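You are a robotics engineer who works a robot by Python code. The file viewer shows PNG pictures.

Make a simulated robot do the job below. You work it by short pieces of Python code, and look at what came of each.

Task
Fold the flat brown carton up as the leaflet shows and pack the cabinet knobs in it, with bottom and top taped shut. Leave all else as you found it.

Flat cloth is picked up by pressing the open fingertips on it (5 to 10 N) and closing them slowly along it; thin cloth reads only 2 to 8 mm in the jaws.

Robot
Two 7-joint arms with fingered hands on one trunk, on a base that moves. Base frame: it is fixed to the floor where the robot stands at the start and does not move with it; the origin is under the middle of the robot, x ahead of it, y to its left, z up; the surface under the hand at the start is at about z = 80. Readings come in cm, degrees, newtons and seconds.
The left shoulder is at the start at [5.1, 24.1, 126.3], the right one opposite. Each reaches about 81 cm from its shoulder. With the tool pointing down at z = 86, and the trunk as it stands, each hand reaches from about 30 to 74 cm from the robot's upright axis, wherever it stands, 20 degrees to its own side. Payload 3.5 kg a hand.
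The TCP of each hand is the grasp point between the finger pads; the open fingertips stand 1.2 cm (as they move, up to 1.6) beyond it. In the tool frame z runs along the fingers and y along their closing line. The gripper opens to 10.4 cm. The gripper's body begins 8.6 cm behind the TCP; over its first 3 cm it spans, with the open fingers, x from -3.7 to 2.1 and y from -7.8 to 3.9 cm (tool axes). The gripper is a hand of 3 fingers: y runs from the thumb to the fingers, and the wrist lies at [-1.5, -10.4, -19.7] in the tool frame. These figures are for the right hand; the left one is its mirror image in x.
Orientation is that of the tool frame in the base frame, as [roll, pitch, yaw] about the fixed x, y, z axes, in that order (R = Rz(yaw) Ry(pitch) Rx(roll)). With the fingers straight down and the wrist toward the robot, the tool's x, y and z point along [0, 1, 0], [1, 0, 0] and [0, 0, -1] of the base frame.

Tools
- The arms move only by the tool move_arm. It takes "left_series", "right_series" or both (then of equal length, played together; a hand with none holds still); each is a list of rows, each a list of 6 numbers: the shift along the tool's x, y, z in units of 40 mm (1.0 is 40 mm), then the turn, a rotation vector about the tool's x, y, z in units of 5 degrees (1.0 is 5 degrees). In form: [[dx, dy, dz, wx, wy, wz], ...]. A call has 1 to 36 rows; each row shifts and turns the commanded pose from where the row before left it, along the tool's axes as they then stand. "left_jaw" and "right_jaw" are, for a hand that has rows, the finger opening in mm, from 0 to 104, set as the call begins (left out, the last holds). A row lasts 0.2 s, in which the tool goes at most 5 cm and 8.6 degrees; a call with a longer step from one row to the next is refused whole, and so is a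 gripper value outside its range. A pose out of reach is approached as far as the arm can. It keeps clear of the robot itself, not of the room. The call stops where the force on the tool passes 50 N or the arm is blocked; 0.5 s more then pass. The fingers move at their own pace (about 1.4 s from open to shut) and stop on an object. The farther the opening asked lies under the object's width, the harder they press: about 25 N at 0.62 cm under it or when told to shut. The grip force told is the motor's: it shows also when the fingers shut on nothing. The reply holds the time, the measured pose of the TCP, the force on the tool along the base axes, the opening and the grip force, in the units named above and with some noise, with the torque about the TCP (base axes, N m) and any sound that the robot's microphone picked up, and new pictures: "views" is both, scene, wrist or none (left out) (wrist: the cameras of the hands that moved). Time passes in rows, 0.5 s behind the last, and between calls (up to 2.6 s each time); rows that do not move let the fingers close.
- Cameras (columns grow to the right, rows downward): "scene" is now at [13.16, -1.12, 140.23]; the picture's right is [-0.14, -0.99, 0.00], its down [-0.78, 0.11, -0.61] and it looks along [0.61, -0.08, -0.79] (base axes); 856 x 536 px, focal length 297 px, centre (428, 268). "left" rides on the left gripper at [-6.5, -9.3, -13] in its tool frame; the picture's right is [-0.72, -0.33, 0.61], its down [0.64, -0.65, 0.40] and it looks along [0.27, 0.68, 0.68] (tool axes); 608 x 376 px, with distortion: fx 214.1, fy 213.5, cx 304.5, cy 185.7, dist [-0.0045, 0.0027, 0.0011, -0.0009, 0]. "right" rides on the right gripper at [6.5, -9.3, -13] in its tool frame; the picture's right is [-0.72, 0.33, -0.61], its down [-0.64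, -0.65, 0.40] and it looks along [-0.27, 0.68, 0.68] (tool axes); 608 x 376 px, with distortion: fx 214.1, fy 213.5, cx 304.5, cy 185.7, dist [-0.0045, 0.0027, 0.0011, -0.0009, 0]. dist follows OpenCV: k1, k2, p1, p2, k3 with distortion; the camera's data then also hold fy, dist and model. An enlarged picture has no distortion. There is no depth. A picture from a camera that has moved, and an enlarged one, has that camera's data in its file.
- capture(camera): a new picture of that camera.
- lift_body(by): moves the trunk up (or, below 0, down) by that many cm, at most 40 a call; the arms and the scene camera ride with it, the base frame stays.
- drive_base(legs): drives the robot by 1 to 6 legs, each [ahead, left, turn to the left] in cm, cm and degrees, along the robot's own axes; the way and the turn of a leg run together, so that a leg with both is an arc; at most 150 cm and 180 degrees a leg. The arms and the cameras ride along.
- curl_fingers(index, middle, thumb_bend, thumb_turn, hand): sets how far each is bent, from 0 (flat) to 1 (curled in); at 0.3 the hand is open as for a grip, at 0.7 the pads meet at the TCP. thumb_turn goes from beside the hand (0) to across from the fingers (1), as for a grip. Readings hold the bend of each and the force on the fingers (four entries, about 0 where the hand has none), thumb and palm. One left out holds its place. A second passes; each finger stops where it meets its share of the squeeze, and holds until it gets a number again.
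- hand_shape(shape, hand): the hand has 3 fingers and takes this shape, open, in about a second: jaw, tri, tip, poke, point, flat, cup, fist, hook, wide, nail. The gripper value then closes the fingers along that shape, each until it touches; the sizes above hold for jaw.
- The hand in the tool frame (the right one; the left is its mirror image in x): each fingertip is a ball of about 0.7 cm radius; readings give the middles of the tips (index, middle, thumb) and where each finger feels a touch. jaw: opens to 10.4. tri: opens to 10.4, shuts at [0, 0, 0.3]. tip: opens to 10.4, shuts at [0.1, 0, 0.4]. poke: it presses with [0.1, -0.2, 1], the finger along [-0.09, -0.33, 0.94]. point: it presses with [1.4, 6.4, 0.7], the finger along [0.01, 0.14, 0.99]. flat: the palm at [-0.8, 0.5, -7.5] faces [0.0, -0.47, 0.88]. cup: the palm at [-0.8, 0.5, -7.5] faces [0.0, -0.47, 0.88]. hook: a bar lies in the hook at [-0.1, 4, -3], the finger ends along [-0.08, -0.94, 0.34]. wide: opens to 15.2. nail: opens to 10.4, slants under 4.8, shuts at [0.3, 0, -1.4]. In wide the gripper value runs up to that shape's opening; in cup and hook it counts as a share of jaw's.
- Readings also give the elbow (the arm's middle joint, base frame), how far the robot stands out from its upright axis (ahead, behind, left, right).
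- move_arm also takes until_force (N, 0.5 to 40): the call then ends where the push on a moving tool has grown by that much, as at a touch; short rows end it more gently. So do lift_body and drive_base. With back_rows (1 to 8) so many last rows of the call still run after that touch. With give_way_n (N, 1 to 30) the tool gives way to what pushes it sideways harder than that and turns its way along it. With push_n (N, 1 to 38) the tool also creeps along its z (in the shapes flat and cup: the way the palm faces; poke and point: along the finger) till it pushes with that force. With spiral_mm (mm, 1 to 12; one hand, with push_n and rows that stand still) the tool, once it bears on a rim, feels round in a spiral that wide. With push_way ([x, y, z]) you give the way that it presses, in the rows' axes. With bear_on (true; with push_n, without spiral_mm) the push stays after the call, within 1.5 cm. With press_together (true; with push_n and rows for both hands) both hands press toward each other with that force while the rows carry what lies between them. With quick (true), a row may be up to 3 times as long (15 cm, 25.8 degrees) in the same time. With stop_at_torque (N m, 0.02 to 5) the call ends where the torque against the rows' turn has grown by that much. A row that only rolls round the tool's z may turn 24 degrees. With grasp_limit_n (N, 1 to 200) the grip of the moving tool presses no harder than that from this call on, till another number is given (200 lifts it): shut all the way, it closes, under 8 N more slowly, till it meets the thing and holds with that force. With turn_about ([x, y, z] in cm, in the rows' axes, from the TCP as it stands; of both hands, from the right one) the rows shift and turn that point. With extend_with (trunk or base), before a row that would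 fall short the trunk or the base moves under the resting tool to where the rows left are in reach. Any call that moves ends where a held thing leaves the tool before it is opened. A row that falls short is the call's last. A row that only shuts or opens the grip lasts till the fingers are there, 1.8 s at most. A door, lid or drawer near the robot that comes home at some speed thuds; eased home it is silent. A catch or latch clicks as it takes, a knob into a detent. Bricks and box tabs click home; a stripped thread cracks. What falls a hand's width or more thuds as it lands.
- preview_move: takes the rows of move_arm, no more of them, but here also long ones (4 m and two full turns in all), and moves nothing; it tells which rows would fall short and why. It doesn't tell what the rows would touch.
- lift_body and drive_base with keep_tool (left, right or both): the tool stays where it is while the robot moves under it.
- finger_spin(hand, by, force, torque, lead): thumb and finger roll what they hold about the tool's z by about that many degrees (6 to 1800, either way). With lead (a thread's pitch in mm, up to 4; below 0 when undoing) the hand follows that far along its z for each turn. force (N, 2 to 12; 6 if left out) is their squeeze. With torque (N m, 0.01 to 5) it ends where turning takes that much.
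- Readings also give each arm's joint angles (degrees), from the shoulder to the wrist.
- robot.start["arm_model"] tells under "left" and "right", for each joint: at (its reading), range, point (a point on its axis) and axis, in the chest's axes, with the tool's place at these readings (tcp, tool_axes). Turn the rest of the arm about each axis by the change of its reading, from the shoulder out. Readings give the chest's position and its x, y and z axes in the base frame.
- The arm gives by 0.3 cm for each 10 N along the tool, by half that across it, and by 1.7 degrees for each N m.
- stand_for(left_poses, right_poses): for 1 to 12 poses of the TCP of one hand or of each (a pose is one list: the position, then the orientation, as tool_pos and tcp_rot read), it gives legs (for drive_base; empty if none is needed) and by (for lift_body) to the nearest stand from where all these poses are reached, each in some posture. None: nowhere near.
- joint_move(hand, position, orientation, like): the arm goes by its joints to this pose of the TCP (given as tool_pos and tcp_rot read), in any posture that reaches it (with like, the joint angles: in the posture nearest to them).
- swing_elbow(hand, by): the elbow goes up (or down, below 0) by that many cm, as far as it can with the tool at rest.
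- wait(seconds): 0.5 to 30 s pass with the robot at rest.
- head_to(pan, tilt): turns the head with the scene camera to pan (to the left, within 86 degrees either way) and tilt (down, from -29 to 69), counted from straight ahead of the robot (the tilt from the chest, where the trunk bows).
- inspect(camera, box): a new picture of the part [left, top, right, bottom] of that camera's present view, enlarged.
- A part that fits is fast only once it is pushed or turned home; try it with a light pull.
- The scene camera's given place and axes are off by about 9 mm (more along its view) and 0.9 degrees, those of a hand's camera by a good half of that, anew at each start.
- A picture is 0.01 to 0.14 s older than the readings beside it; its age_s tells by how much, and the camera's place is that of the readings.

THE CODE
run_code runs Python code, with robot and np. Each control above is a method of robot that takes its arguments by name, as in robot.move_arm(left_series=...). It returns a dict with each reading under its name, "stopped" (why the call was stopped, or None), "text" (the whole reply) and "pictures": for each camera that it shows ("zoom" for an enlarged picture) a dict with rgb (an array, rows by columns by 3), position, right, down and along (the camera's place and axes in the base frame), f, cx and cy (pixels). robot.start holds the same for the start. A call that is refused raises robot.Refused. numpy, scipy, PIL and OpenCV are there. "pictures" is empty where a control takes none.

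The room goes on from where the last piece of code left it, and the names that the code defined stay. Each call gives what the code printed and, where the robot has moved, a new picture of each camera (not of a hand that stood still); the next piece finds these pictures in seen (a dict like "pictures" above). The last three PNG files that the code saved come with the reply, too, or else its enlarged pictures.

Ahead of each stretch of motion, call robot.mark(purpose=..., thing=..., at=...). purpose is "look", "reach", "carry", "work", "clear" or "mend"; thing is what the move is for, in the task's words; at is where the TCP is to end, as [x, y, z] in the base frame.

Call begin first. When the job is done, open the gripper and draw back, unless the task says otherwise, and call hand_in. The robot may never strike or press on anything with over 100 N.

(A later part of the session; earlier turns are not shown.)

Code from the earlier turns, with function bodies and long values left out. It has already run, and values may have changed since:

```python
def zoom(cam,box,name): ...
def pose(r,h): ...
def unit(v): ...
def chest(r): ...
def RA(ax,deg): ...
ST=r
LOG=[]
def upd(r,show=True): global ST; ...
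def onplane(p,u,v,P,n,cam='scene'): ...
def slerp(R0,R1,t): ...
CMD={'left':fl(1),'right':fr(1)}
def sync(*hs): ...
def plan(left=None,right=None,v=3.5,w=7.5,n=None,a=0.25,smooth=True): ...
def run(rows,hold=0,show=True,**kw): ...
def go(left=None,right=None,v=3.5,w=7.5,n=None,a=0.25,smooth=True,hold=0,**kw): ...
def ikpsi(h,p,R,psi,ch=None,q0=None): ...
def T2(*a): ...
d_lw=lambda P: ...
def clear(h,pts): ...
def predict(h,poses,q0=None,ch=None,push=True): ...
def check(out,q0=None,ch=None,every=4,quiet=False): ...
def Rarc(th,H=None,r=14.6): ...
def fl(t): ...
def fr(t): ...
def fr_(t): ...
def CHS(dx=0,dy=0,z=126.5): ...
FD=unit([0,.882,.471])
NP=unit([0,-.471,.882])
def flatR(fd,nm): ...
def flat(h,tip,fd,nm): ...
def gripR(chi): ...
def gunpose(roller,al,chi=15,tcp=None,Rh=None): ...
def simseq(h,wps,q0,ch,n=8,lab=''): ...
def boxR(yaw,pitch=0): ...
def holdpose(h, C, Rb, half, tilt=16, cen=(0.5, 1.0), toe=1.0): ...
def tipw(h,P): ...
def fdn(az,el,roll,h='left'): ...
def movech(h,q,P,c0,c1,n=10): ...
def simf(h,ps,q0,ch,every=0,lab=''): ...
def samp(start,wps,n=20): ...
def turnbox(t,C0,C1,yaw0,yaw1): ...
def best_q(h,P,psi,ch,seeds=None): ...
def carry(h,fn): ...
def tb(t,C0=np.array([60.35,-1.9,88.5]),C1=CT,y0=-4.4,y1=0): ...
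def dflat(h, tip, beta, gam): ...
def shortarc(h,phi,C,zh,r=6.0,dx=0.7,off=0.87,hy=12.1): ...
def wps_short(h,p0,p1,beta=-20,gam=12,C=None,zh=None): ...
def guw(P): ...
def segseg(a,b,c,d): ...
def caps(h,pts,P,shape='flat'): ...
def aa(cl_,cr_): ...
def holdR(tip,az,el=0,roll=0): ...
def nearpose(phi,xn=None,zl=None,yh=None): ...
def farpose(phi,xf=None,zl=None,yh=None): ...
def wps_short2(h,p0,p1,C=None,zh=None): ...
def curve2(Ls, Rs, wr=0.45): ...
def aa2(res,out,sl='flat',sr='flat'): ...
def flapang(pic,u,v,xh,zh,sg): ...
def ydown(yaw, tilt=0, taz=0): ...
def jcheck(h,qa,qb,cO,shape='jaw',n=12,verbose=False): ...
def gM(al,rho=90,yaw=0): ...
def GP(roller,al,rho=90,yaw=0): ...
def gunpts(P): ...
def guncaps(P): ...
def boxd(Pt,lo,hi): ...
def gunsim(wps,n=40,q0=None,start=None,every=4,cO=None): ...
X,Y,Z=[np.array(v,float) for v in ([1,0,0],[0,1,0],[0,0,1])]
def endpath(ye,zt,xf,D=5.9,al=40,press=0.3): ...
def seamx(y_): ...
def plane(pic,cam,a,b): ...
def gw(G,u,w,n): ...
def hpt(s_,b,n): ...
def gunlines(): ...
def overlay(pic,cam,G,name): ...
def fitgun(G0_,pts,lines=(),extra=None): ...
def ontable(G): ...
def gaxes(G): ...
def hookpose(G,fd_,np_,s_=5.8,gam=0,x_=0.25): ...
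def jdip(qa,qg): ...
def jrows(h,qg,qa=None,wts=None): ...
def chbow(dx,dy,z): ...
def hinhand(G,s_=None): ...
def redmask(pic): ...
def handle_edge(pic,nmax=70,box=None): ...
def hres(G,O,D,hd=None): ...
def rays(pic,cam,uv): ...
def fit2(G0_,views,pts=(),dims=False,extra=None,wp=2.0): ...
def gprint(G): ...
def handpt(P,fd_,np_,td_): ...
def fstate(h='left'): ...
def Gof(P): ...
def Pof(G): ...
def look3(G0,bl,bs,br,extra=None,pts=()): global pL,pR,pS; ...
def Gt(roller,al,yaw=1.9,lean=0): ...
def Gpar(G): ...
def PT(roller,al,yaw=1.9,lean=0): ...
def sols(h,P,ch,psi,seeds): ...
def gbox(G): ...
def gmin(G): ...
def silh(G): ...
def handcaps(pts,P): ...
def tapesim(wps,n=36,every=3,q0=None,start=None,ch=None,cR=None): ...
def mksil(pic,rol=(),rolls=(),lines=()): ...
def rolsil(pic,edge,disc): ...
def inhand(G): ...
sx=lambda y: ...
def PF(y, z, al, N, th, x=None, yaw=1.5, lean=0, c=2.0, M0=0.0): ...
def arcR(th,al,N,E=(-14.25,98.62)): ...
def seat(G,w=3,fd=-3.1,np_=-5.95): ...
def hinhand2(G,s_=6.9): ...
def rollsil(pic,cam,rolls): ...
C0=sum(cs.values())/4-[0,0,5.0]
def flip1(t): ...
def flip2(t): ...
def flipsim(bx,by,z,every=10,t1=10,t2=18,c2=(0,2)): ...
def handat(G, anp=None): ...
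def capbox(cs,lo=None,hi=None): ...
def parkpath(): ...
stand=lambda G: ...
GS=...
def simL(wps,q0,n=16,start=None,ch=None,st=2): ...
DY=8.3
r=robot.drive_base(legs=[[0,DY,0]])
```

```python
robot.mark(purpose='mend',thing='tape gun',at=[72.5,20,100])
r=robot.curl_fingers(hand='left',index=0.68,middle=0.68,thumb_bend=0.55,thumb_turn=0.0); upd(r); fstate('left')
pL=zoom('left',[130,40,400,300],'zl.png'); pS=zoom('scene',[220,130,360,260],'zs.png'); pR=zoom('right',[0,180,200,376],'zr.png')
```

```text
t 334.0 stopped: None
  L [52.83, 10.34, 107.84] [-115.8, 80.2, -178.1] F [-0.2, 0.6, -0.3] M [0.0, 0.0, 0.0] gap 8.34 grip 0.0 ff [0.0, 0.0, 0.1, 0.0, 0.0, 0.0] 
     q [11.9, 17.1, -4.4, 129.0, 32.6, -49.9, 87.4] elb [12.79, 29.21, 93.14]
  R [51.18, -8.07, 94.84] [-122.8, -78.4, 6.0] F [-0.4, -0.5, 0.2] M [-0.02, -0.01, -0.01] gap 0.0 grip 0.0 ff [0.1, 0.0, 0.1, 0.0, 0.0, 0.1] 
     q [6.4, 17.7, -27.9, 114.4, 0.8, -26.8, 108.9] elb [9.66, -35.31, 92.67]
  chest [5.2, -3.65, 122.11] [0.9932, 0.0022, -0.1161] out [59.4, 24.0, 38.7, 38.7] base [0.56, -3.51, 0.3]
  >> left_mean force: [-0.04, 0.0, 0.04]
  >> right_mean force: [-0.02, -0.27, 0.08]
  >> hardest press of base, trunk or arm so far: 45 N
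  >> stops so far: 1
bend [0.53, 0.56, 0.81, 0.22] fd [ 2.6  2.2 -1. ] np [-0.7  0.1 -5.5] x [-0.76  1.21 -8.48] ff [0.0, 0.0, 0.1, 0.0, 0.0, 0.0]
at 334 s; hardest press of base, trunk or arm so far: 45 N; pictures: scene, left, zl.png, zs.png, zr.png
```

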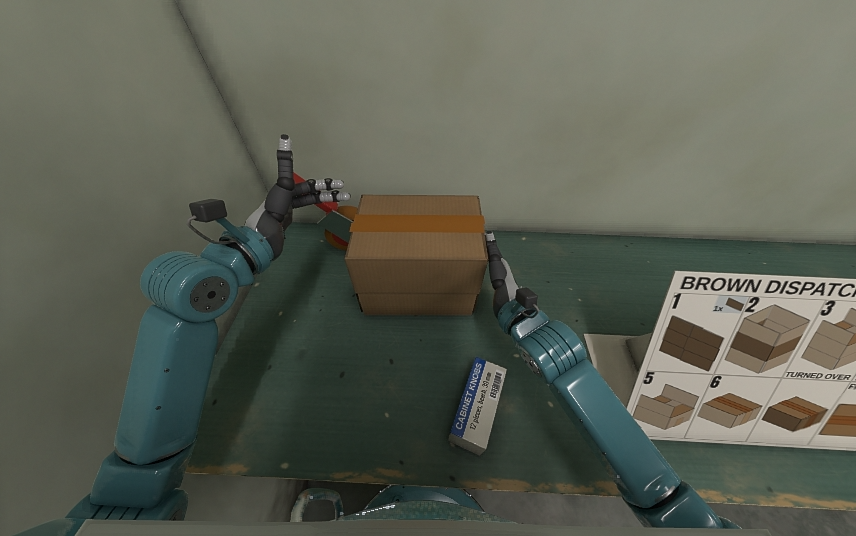

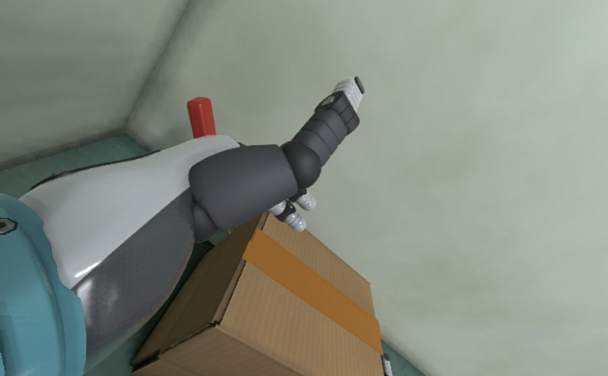

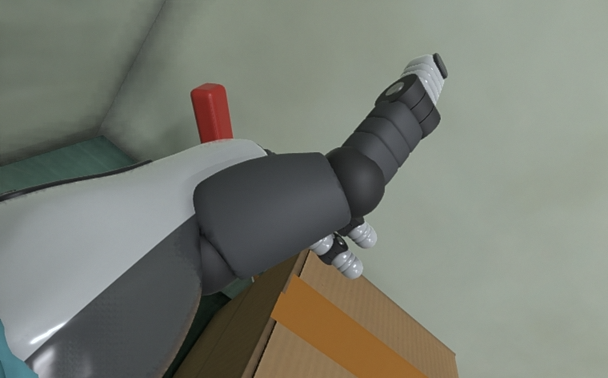

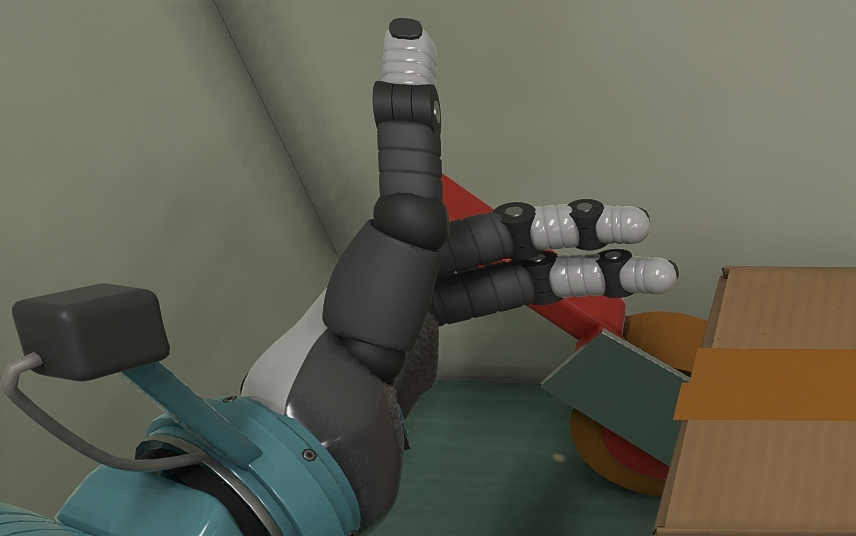

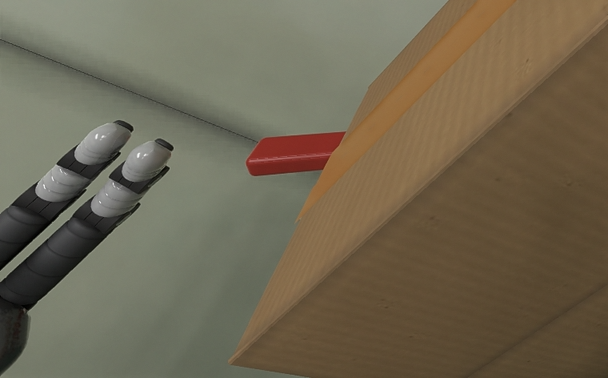

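```python
HB_=np.array([FD,NP,[1,0,0]]).T   # columns: fd,np,x in tool axes
def grasp(G,anp=0.32,s_=6.6,fd_=-3.1,np_=-5.6,afd=0.0):
    a_,b_,n_=gaxes(G); ah=unit([afd,anp,-np.sqrt(1-anp**2)]); nh=unit(np.array([1,0,0])-ah*ah[0]); 
    Wm=np.array([a_,n_,np.cross(a_,n_)]).T; at,nt=HB_@ah,HB_@nh; Tm=np.array([at,nt,np.cross(at,nt)]).T
    R=Wm@Tm.T; return gw(G,*hpt(s_,0,2.8))-R@(HB_@np.array([fd_,np_,0])),R
Pg=grasp(GS); a_,b_,n_=gaxes(GS); print(Pg[0],np.round(HB_.T@Pg[1].T@b_,2))
Po=(Pg[0]+b_*0.8,Pg[1]); Pe=(Po[0]+a_*8.8,Pg[1])
for nm,P in (('grasp',Pg),('entry',Pe)): print(nm,np.round(P[0],1),'thumb',np.round(P[0]+P[1]@(HB_@[0,-6.3,-8.5]),1),'wall %.1f'%d_lw(P[0]+P[1]@(HB_@[0,-6.3,-8.5])),'cam %.1f'%d_lw(P[0]+P[1]@[-6.5,-10.5,-14.5]),'wr',np.round(P[0]+P[1]@[1.5,-10.4,-19.7],1))
sync(); Pc=CMD['left']
for z in (122.1,119):
    ch=chbow(0.56,-3.5,z); st=(Pc[0]+[0,0,z-122.1],Pc[1]); print('z',z)
    for yw in (15,):
        w=[(np.array([60,14,110.]),RA(Z,yw*.6)@slerp(Pc[1],Pg[1],.1)),(np.array([66,19,111.]),RA(Z,yw)@slerp(Pc[1],Pg[1],.45)),(Pe[0]+[-1.8,-1,2.5],RA(Z,yw*.6)@slerp(Pc[1],Pg[1],.88)),Pe,Po]
        simL(w,None,n=22,start=st,ch=ch)
```

```text
[ 72.26  20.29 101.51] [ 0.   -0.95 -0.32]
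grasp [ 72.3  20.3 101.5] thumb [ 71.4  30.8 100.3] wall 6.5 cam 9.5 wr [53.4 23.8 90.1]
entry [ 71.8  26.7 107.6] thumb [ 71.   37.2 106.4] wall 0.2 cam 3.1 wr [52.9 30.2 96.2]
z 122.1
   [ 56.6  12.1 109.1] [ 17  14  -3 123  29 -49  89] psi 15 elb [15. 28. 94.] wr [ 37.2  23.2 109.8] lw 5.5 h 13.1 palm (9.5, 'fing')
   [ 59.7  13.8 109.9] [ 21  10  -2 118  25 -47  91] psi 11 elb [17. 26. 94.] wr [ 39.5  23.3 110. ] lw 7.0 h 10.7 palm (10.9, 'fing')
   [ 62.2  15.6 110.5] [ 23  10  -2 112  24 -38  96] psi 11 elb [18. 26. 94.] wr [ 41.5  23.7 108.5] lw 7.0 h 8.4 palm (11.4, 'hand')
   [ 64.4  17.3 110.9] [ 24  10  -2 106  21 -30 103] psi 11 elb [18. 26. 94.] wr [ 43.4  23.9 107. ] lw 7.2 h 6.4 palm (11.9, 'hand')
   [ 66.2  19.2 111. ] [ 26  10  -2  99  17 -21 113] psi 11 elb [19. 26. 95.] wr [ 45.1  24.1 105.4] lw 7.3 h 4.4 palm (11.5, 'wr')
   [ 67.6  21.7 110.9] [ 28  13  -4  92  21 -11 120] psi 15 elb [20. 27. 96.] wr [ 46.9  25.8 103.4] lw 5.5 h 2.5 palm (12.2, 'wr')
   [ 68.9  24.2 110.5] [ 31  16  -7  83  28  -1 124] psi 20 elb [21. 29. 97.] wr [ 48.7  27.4 101.4] lw 4.0 h 1.2 palm (13.2, 'wr')
   [ 70.2  25.8 110. ] [ 35  19 -12  74  33  10 130] psi 25 elb [23. 30. 98.] wr [50.6 28.1 99.5] lw 2.9 h 0.2 palm (13.7, 'wr')
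   [ 71.7  26.7 107.9] [ 43  25 -28  59  36  25 146] psi 42 elb [ 25.  32. 101.] wr [52.7 30.  96.6] lw 0.3 h -1.7 hand (15.6, 'wr')
   [ 72.1  25.2 104.9] [ 45  22 -32  50  35  32 149] psi 43 elb [ 26.  31. 101.] wr [53.2 28.7 93.5] lw 1.9 h -2.0 hand (14.2, 'hand')
   [ 72.2  20.9 101. ] [ 47  14 -34  37  33  40 148] psi 39 elb [ 28.  26. 101.] wr [53.3 24.4 89.6] lw 6.0 h -2.3 hand (9.8, 'hand')
z 119
   [ 56.2  11.9 107.7] [ 19  14  -3 127  29 -53  91] psi 15 elb [16. 28. 91.] wr [ 36.9  23.1 108.6] lw 5.3 h 12.8 palm (8.2, 'fing')
   [ 59.2  13.5 109.7] [ 24  11  -2 122  25 -54  93] psi 12 elb [19. 26. 91.] wr [ 39.1  23.3 109.9] lw 6.5 h 11.1 palm (10.6, 'fing')
   [ 61.8  15.2 110.4] [ 26  10  -1 117  23 -47  97] psi 10 elb [19. 26. 91.] wr [ 41.1  23.6 108.8] lw 7.0 h 8.9 palm (11.3, 'hand')
   [ 64.1  17.  110.8] [ 27  10  -1 111  20 -37 104] psi 10 elb [20. 26. 92.] wr [ 43.1  23.8 107.3] lw 7.1 h 6.7 palm (11.8, 'hand')
   [ 66.  19. 111.] [ 28   9  -1 105  15 -29 114] psi 10 elb [21. 25. 92.] wr [ 44.8  23.9 105.6] lw 7.4 h 4.7 palm (11.5, 'wr')
   [ 67.5  21.4 110.9] [ 30  13  -3  98  18 -19 121] psi 14 elb [21. 27. 92.] wr [ 46.7  25.6 103.6] lw 5.7 h 2.6 palm (12.1, 'wr')
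   [ 68.7  24.  110.6] [ 32  15  -3  90  25  -8 124] psi 16 elb [22. 28. 93.] wr [ 48.5  27.3 101.6] lw 4.6 h 1.2 palm (13.1, 'wr')
   [ 70.1  25.7 110.1] [ 35  17  -6  82  31   2 128] psi 19 elb [23. 29. 94.] wr [50.4 28.  99.6] lw 3.8 h 0.3 palm (13.6, 'wr')
   [ 71.7  26.7 108. ] [ 41  26 -23  68  38  17 142] psi 38 elb [25. 33. 97.] wr [52.7 30.  96.7] lw -0.3 h -1.6 hand (15.6, 'wr')
   [ 72.1  25.3 105. ] [ 43  25 -27  61  37  24 145] psi 40 elb [26. 32. 97.] wr [53.2 28.8 93.6] lw 0.7 h -2.0 hand (14.2, 'hand')
   [ 72.2  20.9 101. ] [ 43  17 -29  53  35  30 142] psi 36 elb [26. 28. 96.] wr [53.3 24.4 89.6] lw 4.3 h -2.3 hand (9.8, 'hand')
at 334 s; hardest press of base, trunk or arm so far: 45 N; pictures: none, as the robot has not moved
```

```python
Pe=grasp(GS,0.0,15.1,-3.2,-5.4); Pm=grasp(GS,0.3,10.8,-3.1,-4.9); Po=grasp(GS,0.33,6.6,-3.1,-5.0)
for nm,P in (('mid',Pm),('entry',Pe)): print(nm,np.round(P[0],1),'thumb wall %.1f'%d_lw(P[0]+P[1]@(HB_@[0,-6.3,-8.5])),'cam %.1f'%d_lw(P[0]+P[1]@[-6.5,-10.5,-14.5]),'wr',np.round(P[0]+P[1]@[1.5,-10.4,-19.7],1))
for z in (122.1,):
    ch=chest(ST)
    for yw in (12,18):
        print(yw)
        w=[(np.array([60,12.5,110.]),RA(Z,yw*.6)@slerp(Pc[1],Pe[1],.1)),(np.array([66,17.5,111.5]),RA(Z,yw)@slerp(Pc[1],Pe[1],.45)),(Pe[0]+[-2,-1,2.0],RA(Z,yw*.6)@slerp(Pc[1],Pe[1],.88)),Pe,Pm,Po]
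        simL(w,None,n=26,start=Pc,ch=ch)
```

```text
mid [ 72.   23.3 104. ] thumb wall 3.5 cam 6.4 wr [53.2 27.  92.7]
entry [ 72.1  24.6 106.6] thumb wall 2.4 cam 4.5 wr [52.9 31.5 97.4]
12
   [ 56.1  11.1 108.9] [ 16  14  -4 124  29 -50  89] psi 16 elb [15. 28. 93.] wr [ 37.   22.6 109.9] lw 5.4 h 13.6 palm (8.9, 'fing')
   [ 59.   12.1 109.7] [ 20  12  -4 120  26 -49  90] psi 13 elb [17. 26. 94.] wr [ 39.3  22.5 110.3] lw 6.6 h 11.7 palm (10.0, 'fing')
   [ 61.5  13.3 110.4] [ 23  11  -3 115  25 -44  93] psi 12 elb [18. 26. 94.] wr [ 41.2  22.7 109.9] lw 6.9 h 9.8 palm (10.7, 'hand')
   [ 63.6  15.  111.1] [ 25  11  -3 110  24 -38  96] psi 12 elb [19. 26. 95.] wr [ 43.   23.4 109.1] lw 6.7 h 8.1 palm (11.5, 'hand')
   [ 65.5  16.9 111.5] [ 27  11  -3 105  24 -32 100] psi 12 elb [20. 26. 95.] wr [ 44.6  24.1 108.1] lw 6.6 h 6.4 palm (12.4, 'hand')
   [ 67.   18.9 111.3] [ 28  14  -3  98  28 -24 102] psi 15 elb [20. 27. 96.] wr [ 46.2  25.6 106.5] lw 5.4 h 4.5 palm (13.1, 'wr')
   [ 68.3  21.2 110.3] [ 29  18  -7  91  37 -13 102] psi 21 elb [21. 30. 97.] wr [ 47.7  27.5 104.1] lw 3.1 h 2.3 palm (13.9, 'wr')
   [ 69.5  23.2 109.1] [ 33  25 -15  82  47   0 105] psi 32 elb [22. 32. 98.] wr [ 49.3  28.9 101.4] lw 0.4 h 0.6 palm (14.7, 'wr')
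   [ 71.3  24.3 107.6] [ 42  33 -35  69  52  17 118] psi 51 elb [ 24.  36. 102.] wr [51.6 30.5 98.9] lw -3.0 h -1.0 hand (15.5, 'hand')
   [ 72.1  24.6 106.2] [ 48  33 -47  59  51  27 132] psi 60 elb [ 26.  35. 104.] wr [52.9 31.  96.5] lw -2.7 h -2.1 hand (15.3, 'hand')
   [ 72.   24.1 105.2] [ 48  29 -46  55  52  32 135] psi 58 elb [ 27.  33. 103.] wr [53.  29.2 94.6] lw -0.9 h -2.3 hand (13.9, 'hand')
   [ 72.   23.2 103.8] [ 47  25 -46  50  53  36 138] psi 55 elb [ 27.  31. 102.] wr [53.1 26.9 92.5] lw 1.3 h -2.4 hand (12.2, 'hand')
   [ 72.2  20.6 101. ] [ 49  18 -48  40  52  43 141] psi 53 elb [ 28.  28. 102.] wr [53.3 24.  89.5] lw 4.6 h -2.4 hand (9.5, 'hand')
18
   [ 56.   11.  108.8] [ 16  13  -4 125  27 -50  89] psi 14 elb [15. 27. 93.] wr [ 36.6  22.1 109.9] lw 6.2 h 13.9 palm (8.8, 'fing')
   [ 58.8  12.  109.7] [ 19  10  -5 121  20 -49  93] psi 11 elb [16. 25. 94.] wr [ 38.6  21.5 110.2] lw 7.5 h 12.1 palm (9.7, 'hand')
   [ 61.3  13.2 110.4] [ 22  10  -6 117  15 -45 100] psi 12 elb [18. 26. 94.] wr [ 40.4  21.2 109.9] lw 7.3 h 10.4 palm (10.3, 'hand')
   [ 63.5  14.9 111. ] [ 24  10  -6 112  11 -39 106] psi 12 elb [19. 26. 94.] wr [ 42.2  21.5 109.1] lw 7.3 h 8.7 palm (11.0, 'hand')
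   [ 65.4  16.8 111.5] [ 26  10  -6 107   7 -33 114] psi 12 elb [20. 25. 95.] wr [ 43.9  22.  108.2] lw 7.3 h 7.0 palm (11.4, 'wr')
   [ 67.   18.9 111.3] [ 27  13  -6 100   6 -24 122] psi 16 elb [20. 27. 95.] wr [ 45.6  23.5 106.5] lw 5.8 h 4.9 palm (11.4, 'wr')
   [ 68.4  21.3 110.3] [ 29  16  -7  92  12 -14 124] psi 19 elb [21. 28. 96.] wr [ 47.4  25.9 104. ] lw 4.4 h 2.4 palm (12.3, 'wr')
   [ 69.7  23.3 109. ] [ 31  18  -9  83  17  -2 127] psi 23 elb [22. 30. 97.] wr [ 49.1  27.6 101.2] lw 3.2 h 0.5 palm (13.4, 'wr')
   [ 71.2  24.3 107.7] [ 37  25 -20  71  24  10 135] psi 36 elb [24. 33. 99.] wr [51.4 29.8 99.1] lw 0.1 h -0.9 hand (15.2, 'hand')
   [ 72.1  24.6 106.4] [ 44  29 -32  59  26  22 145] psi 47 elb [ 25.  34. 102.] wr [52.9 31.2 96.9] lw -1.0 h -2.0 hand (15.5, 'hand')
   [ 72.   24.2 105.3] [ 43  24 -30  55  28  26 146] psi 42 elb [ 26.  32. 101.] wr [53.  29.4 94.8] lw 1.0 h -2.3 hand (14.1, 'hand')
   [ 72.   23.2 103.9] [ 43  19 -29  51  30  31 148] psi 38 elb [ 26.  29. 100.] wr [53.1 26.9 92.6] lw 3.3 h -2.3 hand (12.3, 'hand')
   [ 72.2  20.6 101. ] [ 45  14 -31  40  29  39 149] psi 36 elb [ 28.  26. 100.] wr [53.3 24.  89.5] lw 6.3 h -2.4 hand (9.5, 'hand')
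at 334 s; hardest press of base, trunk or arm so far: 45 N; pictures: none, as the robot has not moved
```

```python
ch=chbow(0.56,-13,119); st=(Pc[0]+[0,-9.5,-3],Pc[1])
for yw in (12,18):
    print(yw)
    w=[(np.array([59,8,109.]),RA(Z,yw*.6)@slerp(Pc[1],Pe[1],.1)),(np.array([66,17,111.5]),RA(Z,yw)@slerp(Pc[1],Pe[1],.45)),(Pe[0]+[-2,-1,2.2],RA(Z,yw*.6)@slerp(Pc[1],Pe[1],.88)),Pe,Pm,Po]
    qq=simL(w,None,n=26,start=st,ch=ch)
PRw=holdpose('right',C0+[0,.6,0],boxR(0,0),12.2,tilt=10,cen=(0,0))
for psi in (20,):
    q,e,ea,pts=ikpsi('right',*PRw,psi,ch); print(np.round(q),e,np.round(pts[3]),clear('right',pts))
```

```text
12
   [ 55.2   3.5 106.7] [ 16  18  -1 127  33 -51  89] psi 19 elb [15. 20. 91.] wr [ 36.1  15.2 107.8] lw 13.0 h 17.3 palm (4.0, 'hand')
   [ 57.5   6.2 108.2] [ 20  18   1 124  34 -51  90] psi 18 elb [16. 20. 91.] wr [ 37.8  16.9 108.8] lw 12.5 h 15.2 palm (5.7, 'hand')
   [ 59.7   8.8 109.3] [ 23  18   3 119  35 -50  90] psi 17 elb [18. 21. 92.] wr [ 39.6  18.6 109.3] lw 12.2 h 12.8 palm (7.4, 'hand')
   [ 61.9  11.6 110.3] [ 26  18   5 114  38 -45  90] psi 16 elb [19. 21. 92.] wr [ 41.4  20.5 109. ] lw 12.0 h 10.3 palm (9.0, 'hand')
   [ 64.1  14.3 111.2] [ 28  18   7 108  41 -41  89] psi 15 elb [20. 21. 93.] wr [ 43.3  22.2 108.6] lw 10.1 h 8.1 palm (10.7, 'hand')
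   [ 65.9  16.9 111.5] [ 31  18   8 102  44 -36  88] psi 14 elb [21. 21. 94.] wr [ 45.   23.8 107.8] lw 8.5 h 6.1 palm (12.1, 'hand')
   [ 67.5  19.6 111.1] [ 32  22   7  93  57 -27  82] psi 18 elb [21. 23. 94.] wr [ 46.7  26.1 105.7] lw 6.1 h 3.7 palm (13.2, 'wr')
   [ 68.8  22.2 109.9] [ 34  26   2  83  82 -18  66] psi 24 elb [22. 24. 96.] wr [ 48.4  28.2 103. ] lw 3.9 h 1.6 palm (14.3, 'wr')
   [ 70.4  23.9 108.5] [ 38  21   8  72 104 -24  41] psi 15 elb [24. 22. 96.] wr [ 50.4  29.6 100.2] lw 2.5 h -0.0 palm (14.5, 'fore')
   [ 72.1  24.6 106.6] [ 46  17  15  54 114 -38  26] psi 4 elb [27. 21. 98.] wr [52.9 31.5 97.3] lw 0.4 h -1.9 hand (14.2, 'fore')
   [ 72.1  24.3 105.4] [ 45  13  19  52 118 -38  25] psi -1 elb [27. 19. 97.] wr [53.  29.6 95. ] lw 2.3 h -2.3 hand (12.5, 'fore')
   [ 72.   23.3 104. ] [ 45  10  20  50 124 -38  23] psi -5 elb [27. 17. 97.] wr [53.1 27.1 92.7] lw 4.9 h -2.3 hand (10.3, 'fore')
   [ 72.2  20.6 101. ] [ 45   7  18  44 134 -39  12] psi -6 elb [27. 16. 97.] wr [53.3 24.  89.5] lw 7.9 h -2.4 hand (7.9, 'fore')
18
   [ 55.1   3.4 106.6] [ 16  16  -1 128  31 -52  90] psi 17 elb [14. 19. 90.] wr [ 35.8  14.7 107.7] lw 13.7 h 17.5 palm (3.9, 'hand')
   [ 57.4   6.1 108.1] [ 19  15   1 125  29 -52  92] psi 16 elb [16. 19. 91.] wr [ 37.3  15.9 108.8] lw 13.9 h 15.5 palm (5.6, 'hand')
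   [ 59.6   8.7 109.3] [ 22  15   3 122  28 -51  93] psi 14 elb [18. 19. 91.] wr [ 38.9  17.1 109.3] lw 14.1 h 13.3 palm (7.1, 'hand')
   [ 61.8  11.5 110.3] [ 25  14   6 116  29 -47  93] psi 12 elb [19. 19. 92.] wr [ 40.7  18.7 109. ] lw 13.7 h 10.8 palm (8.6, 'hand')
   [ 64.   14.3 111.2] [ 28  13   8 111  29 -42  93] psi 10 elb [20. 18. 92.] wr [ 42.6  20.2 108.6] lw 12.1 h 8.6 palm (10.2, 'hand')
   [ 66.   16.9 111.5] [ 30  12  10 105  30 -37  93] psi 8 elb [21. 18. 93.] wr [ 44.4  21.6 107.8] lw 10.8 h 6.5 palm (10.7, 'wr')
   [ 67.6  19.8 111. ] [ 31  17   8  96  43 -27  90] psi 13 elb [21. 20. 94.] wr [ 46.3  24.4 105.6] lw 7.9 h 3.9 palm (11.6, 'wr')
   [ 69.   22.4 109.8] [ 33  27   0  85  65 -13  83] psi 26 elb [21. 25. 95.] wr [ 48.2  26.9 102.8] lw 5.3 h 1.5 palm (12.9, 'wr')
   [ 70.5  23.9 108.4] [ 47  48 -41  73  72  17 111] psi 66 elb [ 23.  32. 103.] wr [ 50.3  28.7 100.1] lw 0.6 h -0.1 palm (14.4, 'wr')
   [ 72.   24.6 106.8] [ 60  47 -63  56  55  32 144] psi 80 elb [ 26.  31. 106.] wr [52.8 31.4 97.6] lw 0.6 h -1.8 hand (15.7, 'hand')
   [ 72.1  24.3 105.5] [ 58  43 -62  52  57  36 147] psi 79 elb [ 27.  30. 105.] wr [53.  29.8 95.2] lw 2.1 h -2.3 hand (14.4, 'hand')
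   [ 72.   23.4 104.1] [ 56  39 -59  50  61  39 149] psi 75 elb [ 27.  28. 103.] wr [53.1 27.2 92.8] lw 4.6 h -2.3 hand (12.5, 'hand')
   [ 72.2  20.6 101. ] [ 55  32 -60  44  61  43 149] psi 72 elb [ 28.  25. 101.] wr [53.3 24.  89.5] lw 7.4 h -2.4 hand (9.5, 'hand')
[ 18.  12. -46. 110. -28. -35. 137.] 2.105590113234269e-06 [ 14. -41.  90.] {'lwall': np.float64(53.7995751160463), 'leaf': np.float64(4.336051163536237), 'bwall': np.float64(37.352793334585165), 'bench': np.float64(3.6150787106256077)}
at 334 s; hardest press of base, trunk or arm so far: 45 N; pictures: none, as the robot has not moved
```

```python
r=robot.drive_base(legs=[[0,-9.3,0]],keep_tool='right'); upd(r,False); print(r['stopped'],ST['robot x, y, heading'])
r=robot.lift_body(by=-3,keep_tool='right'); upd(r); sync()
Pc=CMD['left']; ce=gw(GS,*hpt(15.1,0,2.8)); Rz=RA(Z,4); Pe=grasp(GS,0.03,15.1,-3.2,-5.4); Pe=(ce+Rz@(Pe[0]-ce),Rz@Pe[1])
w=[(np.array([59,8,109.]),RA(Z,4)@slerp(Pc[1],Pe[1],.1)),(np.array([66,17,111.5]),RA(Z,6)@slerp(Pc[1],Pe[1],.45)),(Pe[0]+[-1.8,-0.8,2.2],RA(Z,3)@slerp(Pc[1],Pe[1],.88)),Pe]
qq=simL(w+[Pm,Po],None,n=26,start=Pc); fstate('left')
```

```text
None [1.12, -12.93, 0.0]
t 337.6 stopped: None
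  L [52.93, 1.1, 104.92] [-115.3, 80.1, -177.6] F [-0.5, 0.3, 0.6] M [0.0, 0.01, 0.01] gap 10.17 grip 0.1 ff [0.0, 0.1, 0.0, 0.0, 0.1, 0.0] 
     q [11.6, 10.2, 0.0, 130.9, 34.5, -54.4, 79.9] elb [12.67, 16.49, 89.54]
  R [51.16, -8.03, 94.8] [-123.5, -78.4, 6.8] F [-0.4, 0.0, 0.8] M [0.03, 0.0, 0.02] gap 0.0 grip 0.0 ff [0.0, 0.0, 0.0, 0.0, 0.0, 0.0] 
     q [8.8, 0.6, -33.0, 113.6, -10.7, -35.4, 104.9] elb [10.76, -35.63, 88.55]
  chest [6.03, -12.96, 119.0] [0.9901, 0.0037, -0.1405] out [59.5, 24.0, 34.8, 30.4] base [1.12, -12.91, 0.0]
  >> hardest press of base, trunk or arm so far: 45 N
  >> stops so far: 1
   [ 55.3   3.8 106.8] [ 16  14   2 127  37 -54  83] psi 14 elb [15. 18. 90.] wr [ 36.5  15.8 107.8] lw 14.7 h 17.0 palm (4.1, 'hand')
   [ 57.7   6.4 108.3] [ 21  15   4 123  39 -54  83] psi 14 elb [17. 19. 91.] wr [ 38.4  17.8 108.9] lw 13.8 h 14.7 palm (5.9, 'hand')
   [ 59.9   9.1 109.4] [ 24  16   7 118  42 -52  83] psi 14 elb [18. 20. 92.] wr [ 40.2  19.8 109.2] lw 12.7 h 12.3 palm (7.7, 'hand')
   [ 62.   11.7 110.4] [ 26  16   9 112  46 -48  82] psi 13 elb [20. 20. 92.] wr [ 42.1  21.7 108.9] lw 10.7 h 9.8 palm (9.3, 'hand')
   [ 64.1  14.4 111.2] [ 29  17  10 106  49 -44  80] psi 12 elb [21. 20. 93.] wr [ 43.9  23.6 108.4] lw 8.8 h 7.6 palm (11.0, 'hand')
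   [ 66.   16.9 111.5] [ 31  17  11 100  54 -40  77] psi 11 elb [22. 20. 93.] wr [ 45.6  25.2 107.5] lw 7.0 h 5.7 palm (12.4, 'hand')
   [ 67.5  19.6 111.2] [ 33  18  12  92  64 -34  71] psi 11 elb [22. 21. 94.] wr [ 47.2  27.2 105.6] lw 5.0 h 3.6 palm (13.7, 'fore')
   [ 68.9  22.3 110.3] [ 35  18  13  84  78 -30  60] psi 10 elb [23. 21. 95.] wr [ 48.7  28.9 103.2] lw 3.2 h 1.8 palm (14.3, 'fore')
   [ 70.4  24.1 109. ] [ 38  15  17  74  92 -30  46] psi 4 elb [25. 20. 95.] wr [ 50.4  29.7 100.6] lw 2.3 h 0.5 palm (13.7, 'fore')
   [ 72.3  25.  106.8] [ 44  12  23  59 103 -36  30] psi -5 elb [27. 18. 97.] wr [52.7 30.3 97.3] lw 1.7 h -2.0 hand (12.6, 'fore')
   [ 72.2  24.5 105.4] [ 44  10  22  56 113 -37  27] psi -6 elb [27. 18. 96.] wr [52.9 29.1 94.9] lw 2.9 h -2.3 hand (11.7, 'fore')
   [ 72.   23.3 104. ] [ 43   9  20  53 124 -37  24] psi -5 elb [27. 17. 96.] wr [53.1 27.  92.7] lw 4.9 h -2.3 hand (10.2, 'fore')
   [ 72.2  20.6 101. ] [ 43   7  18  47 133 -39  13] psi -6 elb [27. 16. 96.] wr [53.3 24.  89.5] lw 7.9 h -2.4 hand (7.9, 'fore')
bend [0.68, 0.68, 0.4, 0.05] fd [ 1.   1.1 -3.2] np [-0.2 -0.1 -6. ] x [-0.6   1.11 -9.81] ff [0.0, 0.1, 0.0, 0.0, 0.1, 0.0]
at 338 s; hardest press of base, trunk or arm so far: 45 N; pictures: scene, left
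```

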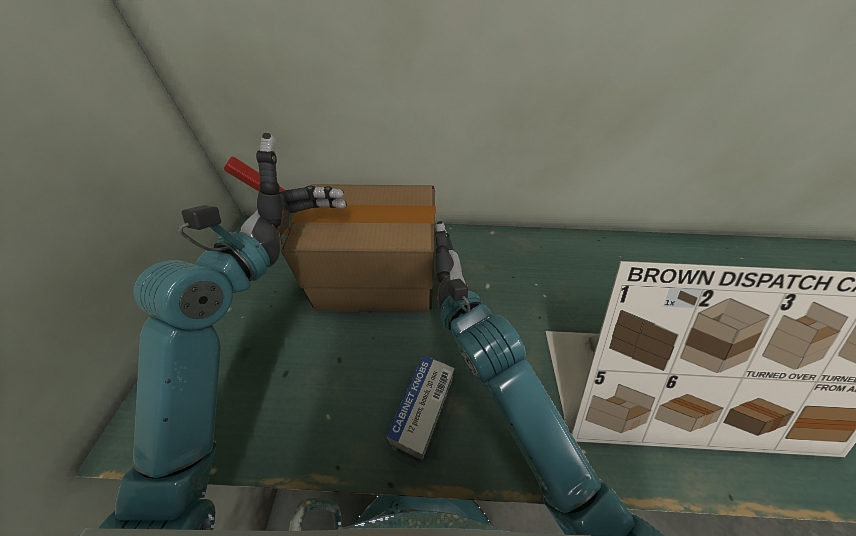

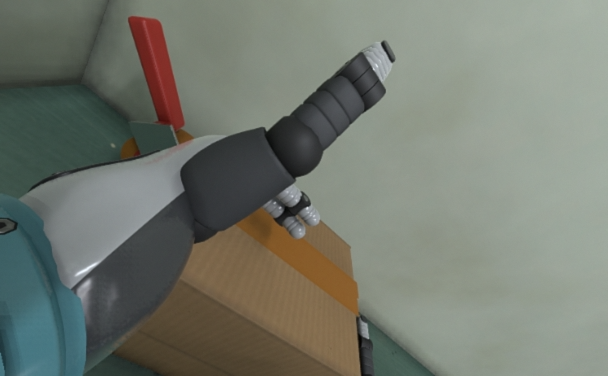

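```python
r=robot.curl_fingers(hand='left',thumb_bend=1.0,thumb_turn=0.0); upd(r,False)
rows,out=plan(left=w,v=2.4,w=5); print(len(rows['left']))
r=run(rows,hold=2); fstate('left')
pL=zoom('left',[130,40,400,300],'zl.png'); pS=zoom('scene',[165,105,345,245],'zs.png'); overlay(pS,'scene',GS,'zs.png'); overlay(pL,'left',GS,'zl.png')
```

```text
20
t 343.6 stopped: None
  L [72.17, 24.9, 106.78] [-28.6, 47.1, -82.1] F [0.0, -0.1, 0.2] M [-0.02, -0.01, -0.03] gap 5.22 grip 0.1 ff [0.0, 0.0, 0.0, 0.0, 0.0, 0.0] 
     q [44.3, 11.7, 22.5, 59.5, 103.8, -36.5, 29.7] elb [27.52, 18.25, 96.52]
  R [51.15, -8.02, 94.75] [-123.5, -78.4, 6.8] F [0.1, 0.0, -0.4] M [0.0, 0.01, -0.04] gap 0.0 grip 0.1 ff [0.1, 0.0, 0.1, 0.1, 0.0, 0.1] 
     q [8.8, 0.6, -33.0, 113.5, -10.7, -35.4, 104.9] elb [10.76, -35.63, 88.55]
  chest [6.01, -12.95, 118.99] [0.9901, 0.0036, -0.1404] out [74.2, 24.0, 47.9, 30.4] base [1.12, -12.91, 0.0]
  >> left_mean force: [-0.11, -0.36, -0.03]
  >> right_mean force: [0.23, 0.0, -0.33]
  >> left joints allow a turn about the tool's z of: [40.0, -60.0]
  >> hardest press of base, trunk or arm so far: 45 N
  >> stops so far: 1
bend [0.68, 0.68, 1.0, 0.27] fd [1.  1.1 1.2] np [-0.2 -0.1 -6.1] x [-0.6   1.11 -3.73] ff [0.0, 0.0, 0.0, 0.0, 0.0, 0.0]
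at 344 s; hardest press of base, trunk or arm so far: 45 N; pictures: scene, left, zs.png, zl.png
```

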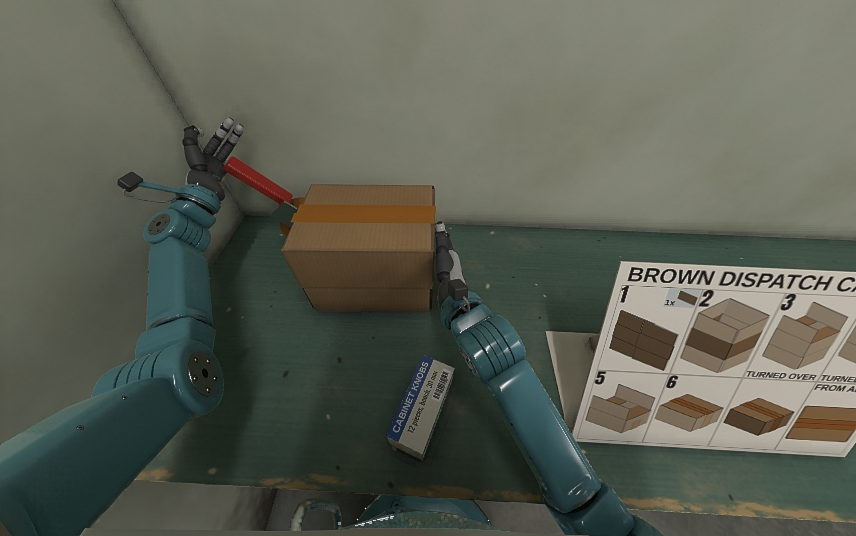

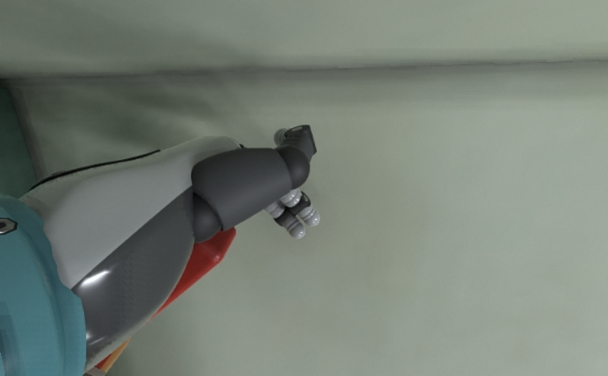

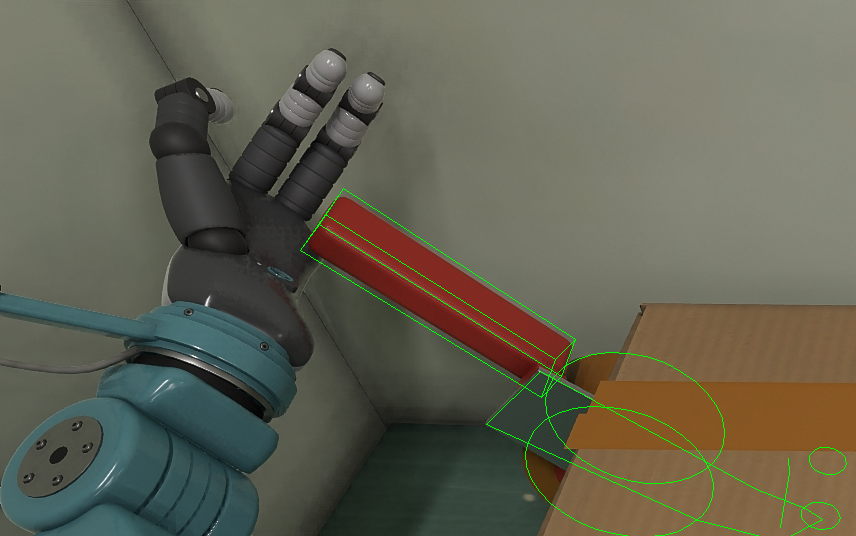

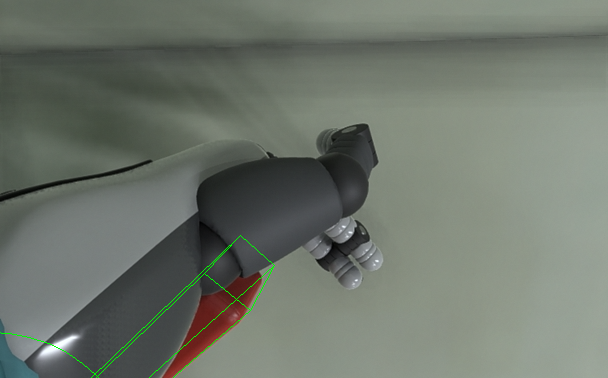

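```python
p_,R_=pose(ST,'left')
for nm,a,b in (('knuckle',(178,135),(340,186)),('ip',(186,93),(350,146)),('tip',(222,104),(329,141)),('base',(215,243),(222,250)),('link1 mid',(196,190),(275,210)),('idx tip',(327,68),(369,257)),('mid tip',(367,93),(348,275))):
    o=T2((pS,'scene',*a),(pL,'left',*b)); Pw=o[0] if isinstance(o,tuple) else o
    print(nm,np.round(HB_.T@R_.T@(Pw-p_),2),o[1] if isinstance(o,tuple) else '')
f1=mksil(pS,rolls=(((526,457),.5),((537,486),.5),((600,352),5.5)))
GS2=fit2(GS,[(pS,'scene',[295,185,585,385])],pts=[(pS,'scene',(539,371),(18.11,.34,0)),(pS,'scene',(487,424),(18.67,5.91,0))],extra=lambda G:f1(G)+stand(G)+list(0.5*(gw(G,*hpt(12.9,0,2.8))-gw(GS,*hpt(12.9,0,2.8)))))
print(Gpar(GS2)); gprint(GS2); gprint(GS); print(hinhand(GS,12.9))
```

```text
knuckle [-3.64 -5.29 -3.78] [0.35, 0.35]
ip [ 0.06 -5.64 -4.48] [0.37, 0.37]
tip [ 1.92 -6.41 -3.41] [0.2, 0.2]
base [-7.08 -6.98 -0.9 ] [0.01, 0.01]
link1 mid [-5.31 -6.42 -2.24] [0.35, 0.35]
idx tip [ 0.89 -0.43 -0.54] [0.21, 0.21]
mid tip [ 0.93 -0.39  1.25] [0.16, 0.16]
n [70] rms [0.16] dims 
(array([70.64,  5.11, 81.24]), np.float64(135.5), np.float64(5.0), np.float64(0.1))
a [-0.06  0.65  0.75] n [ 1.    0.09 -0.  ] {'roller': [70.6, 5.1, 81.2], 'roll0': [67.2, 16.2, 85.4], 'roll1': [72.1, 16.7, 85.3], 'hbase': [69.3, 18.5, 91.8], 'hend': [68.6, 27.0, 101.5], 'plateB': [66.5, 18.0, 93.7], 'plateT': [67.4, 7.7, 79.5]}
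a [-0.05  0.66  0.75] n [ 1.    0.08 -0.01] {'roller': [70.4, 5.0, 81.2], 'roll0': [67.0, 16.2, 85.3], 'roll1': [72.0, 16.6, 85.3], 'hbase': [69.2, 18.5, 91.7], 'hend': [68.6, 27.0, 101.4], 'plateB': [66.5, 18.0, 93.7], 'plateT': [67.2, 7.6, 79.5]}
[-3.18 -5.55  2.19]
at 344 s; hardest press of base, trunk or arm so far: 45 N; pictures: none, as the robot has not moved
```

```python
GS=GS2
r=robot.curl_fingers(hand='left',thumb_bend=0.8); upd(r,False)
Pm=grasp(GS,0.34,10.6,-3.1,-4.8)
robot.mark(purpose='reach',thing='tape gun',at=[float(x) for x in grasp(GS)[0]])
r=go(left=[grasp(GS,0.15,13.0,-3.1,-5.1),Pm],v=1.2,w=4,hold=3); fstate('left')
pL=zoom('left',[130,40,400,300],'zl.png'); pS=zoom('scene',[175,115,335,235],'zs.png'); overlay(pS,'scene',GS,'zs.png'); overlay(pL,'left',GS,'zl.png')
```

```text
t 346.8 stopped: None
  L [71.88, 23.26, 104.02] [-28.2, 28.9, -85.2] F [0.9, -0.1, -0.2] M [0.0, 0.01, -0.02] gap 7.79 grip 0.0 ff [0.0, 0.1, 0.1, 0.0, 0.1, 0.0] 
     q [45.0, 4.2, 29.6, 52.9, 113.3, -40.8, 27.2] elb [27.91, 14.97, 96.3]
  R [51.15, -8.02, 94.75] [-123.5, -78.4, 6.8] F [0.4, 1.0, 0.1] M [0.01, 0.01, 0.01] gap 0.0 grip 0.0 ff [0.0, 0.0, 0.0, 0.1, 0.0, 0.1] 
     q [8.8, 0.6, -33.0, 113.5, -10.7, -35.4, 104.9] elb [10.76, -35.63, 88.55]
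  chest [6.01, -12.95, 118.99] [0.9901, 0.0036, -0.1404] out [74.2, 24.0, 46.8, 30.4] base [1.12, -12.91, 0.0]
  >> left_mean force: [0.1, -0.27, 0.0]
  >> right_mean force: [0.18, -0.13, 0.23]
  >> left joints allow a turn about the tool's z of: [30.0, -50.0]
  >> hardest press of base, trunk or arm so far: 45 N
  >> stops so far: 1
bend [0.68, 0.68, 0.87, 0.06] fd [ 1.   1.1 -0.2] np [-0.2 -0.1 -6.2] x [-0.6   1.11 -7.53] ff [0.0, 0.1, 0.1, 0.0, 0.1, 0.0]
at 347 s; hardest press of base, trunk or arm so far: 45 N; pictures: scene, left, zs.png, zl.png
```

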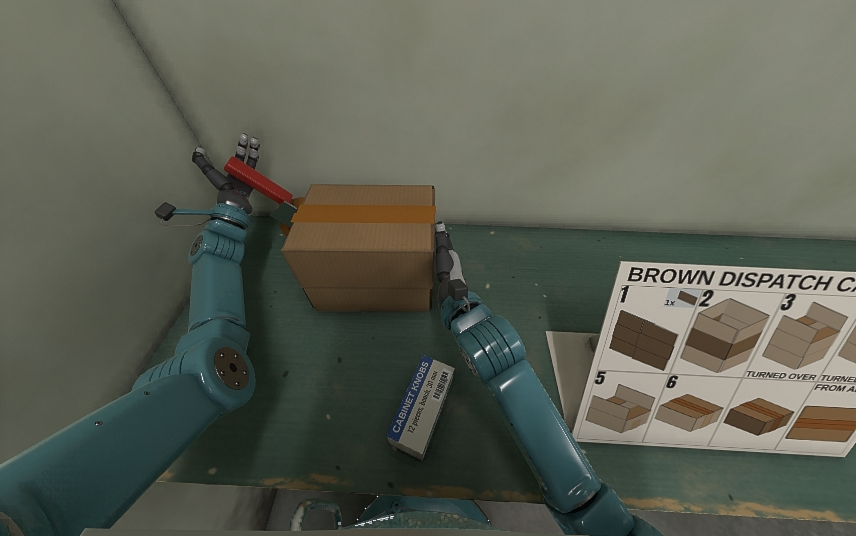

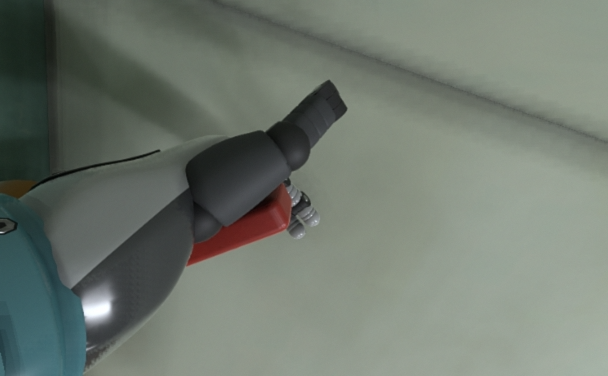

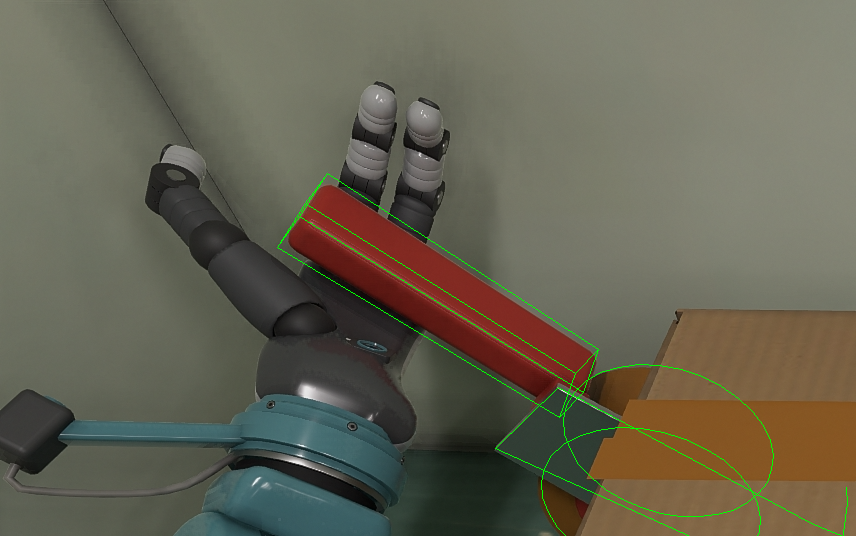

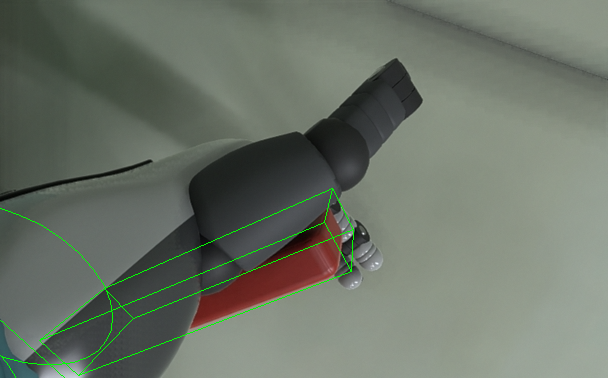

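```python
p_,R_=pose(ST,'left')
for nm,a,b in (('knuckle',(217,244),(336,156)),('ip',(172,186),(399,85)),('base',(304,322),(220,262)),('idx tip',(378,102),(369,257)),('mid tip',(425,120),(348,275))):
    o=T2((pS,'scene',*a),(pL,'left',*b)); Pw=o[0]
    print(nm,np.round(HB_.T@R_.T@(Pw-p_),2),o[1])
for s_ in (6.6,6.2,5.8):
    P=grasp(GS,0.27,s_,-3.2,-5.7); print(s_,'corner',np.round(HB_.T@P[1].T@(gw(GS,18.67,5.91,0)-P[0]),1),'end',np.round(HB_.T@P[1].T@(gw(GS,*hpt(12.9,1.08,1.7))-P[0]),1),np.round(HB_.T@P[1].T@(gw(GS,*hpt(12.9,1.08,3.9))-P[0]),1))
# outline of the heel, seen on the plate's plane
for uv in ((415,420),(400,375),(425,335),(390,448)):
    Pw=onplane(pS,*uv,p_+R_@(NP*-9.5),R_@NP); print(uv,np.round(HB_.T@R_.T@(Pw-p_),1))
```

```text
knuckle [-4.64 -6.31 -4.7 ] [0.22, 0.22]
ip [-1.82 -6.32 -7.48] [0.02, 0.02]
base [-7.03 -6.78 -0.82] [0.08, 0.08]
idx tip [ 1.1  -0.39 -0.64] [0.23, 0.23]
mid tip [ 1.15 -0.37  1.16] [0.17, 0.17]
6.6 corner [ -6.  -11.1   3.9] end [-4.3 -5.  -6.4] [-2.1 -5.  -6.4]
6.2 corner [ -6.  -11.    3.6] end [-4.3 -4.9 -6.7] [-2.1 -4.9 -6.7]
5.8 corner [ -6.  -10.8   3.2] end [-4.3 -4.8 -7.1] [-2.1 -4.8 -7.1]
(415, 420) [-7.9 -9.5  4. ]
(400, 375) [-5.4 -9.5  2.7]
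(425, 335) [-2.2 -9.5  2.9]
(390, 448) [-10.1  -9.5   3.6]
at 347 s; hardest press of base, trunk or arm so far: 45 N; pictures: none, as the robot has not moved
```

```python
r=go(left=[grasp(GS,0.33,7.2,-3.15,-4.95),grasp(GS,0.31,6.6,-3.2,-5.45)],v=1.0,w=3,hold=1,show=False); print(ST['left_finger forces'],ST['left_ft_force'],r['stopped'])
if max(ST['left_finger forces'])<3:
    r=robot.curl_fingers(hand='left',index=1.0,middle=1.0); upd(r,False); fstate('left')
    r=robot.curl_fingers(hand='left',index=1.0,middle=1.0); upd(r); fstate('left')
pL=zoom('left',[130,40,400,300],'zl.png'); pS=zoom('scene',[175,115,335,235],'zs.png'); overlay(pS,'scene',GS,'zs.png'); overlay(pL,'left',GS,'zl.png')
```

```text
[0.0, 0.0, 0.0, 0.0, 0.3, 0.1] [-0.3, 1.0, 0.0] None
bend [0.79, 0.85, 0.88, 0.06] fd [-1.7 -3.  -0.1] np [-0.4 -1.2 -6.3] x [-0.33  1.04 -7.4 ] ff [0.2, 0.0, 0.0, 0.1, 0.1, 0.2]
t 351.4 stopped: None
  L [72.24, 20.36, 101.51] [-28.0, 30.8, -85.1] F [-0.3, 0.2, -0.1] M [-0.01, 0.03, 0.0] gap 7.21 grip 0.0 ff [0.1, 0.0, 0.0, 0.0, 0.1, 0.2] 
     q [45.6, 1.1, 31.8, 48.5, 114.5, -43.3, 18.3] elb [27.86, 13.22, 96.35]
  R [51.15, -8.02, 94.75] [-123.5, -78.4, 6.8] F [1.2, -0.5, -0.1] M [-0.01, 0.03, -0.01] gap 0.0 grip 0.1 ff [0.0, 0.0, 0.0, 0.1, 0.1, 0.0] 
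     q [8.8, 0.6, -33.0, 113.5, -10.7, -35.4, 104.9] elb [10.76, -35.63, 88.55]
  chest [6.01, -12.95, 118.99] [0.9901, 0.0036, -0.1404] out [73.0, 24.0, 43.7, 30.4] base [1.12, -12.91, 0.0]
  >> left_mean force: [0.05, 0.42, -0.34]
  >> right_mean force: [0.01, -0.01, 0.0]
  >> hardest press of base, trunk or arm so far: 45 N
  >> stops so far: 1
bend [0.87, 0.93, 0.88, 0.06] fd [-3.1 -3.6 -0.1] np [-2.  -3.2 -6.3] x [-0.39  1.01 -7.4 ] ff [0.1, 0.0, 0.0, 0.0, 0.1, 0.2]
at 351 s; hardest press of base, trunk or arm so far: 45 N; pictures: scene, left, zs.png, zl.png
```

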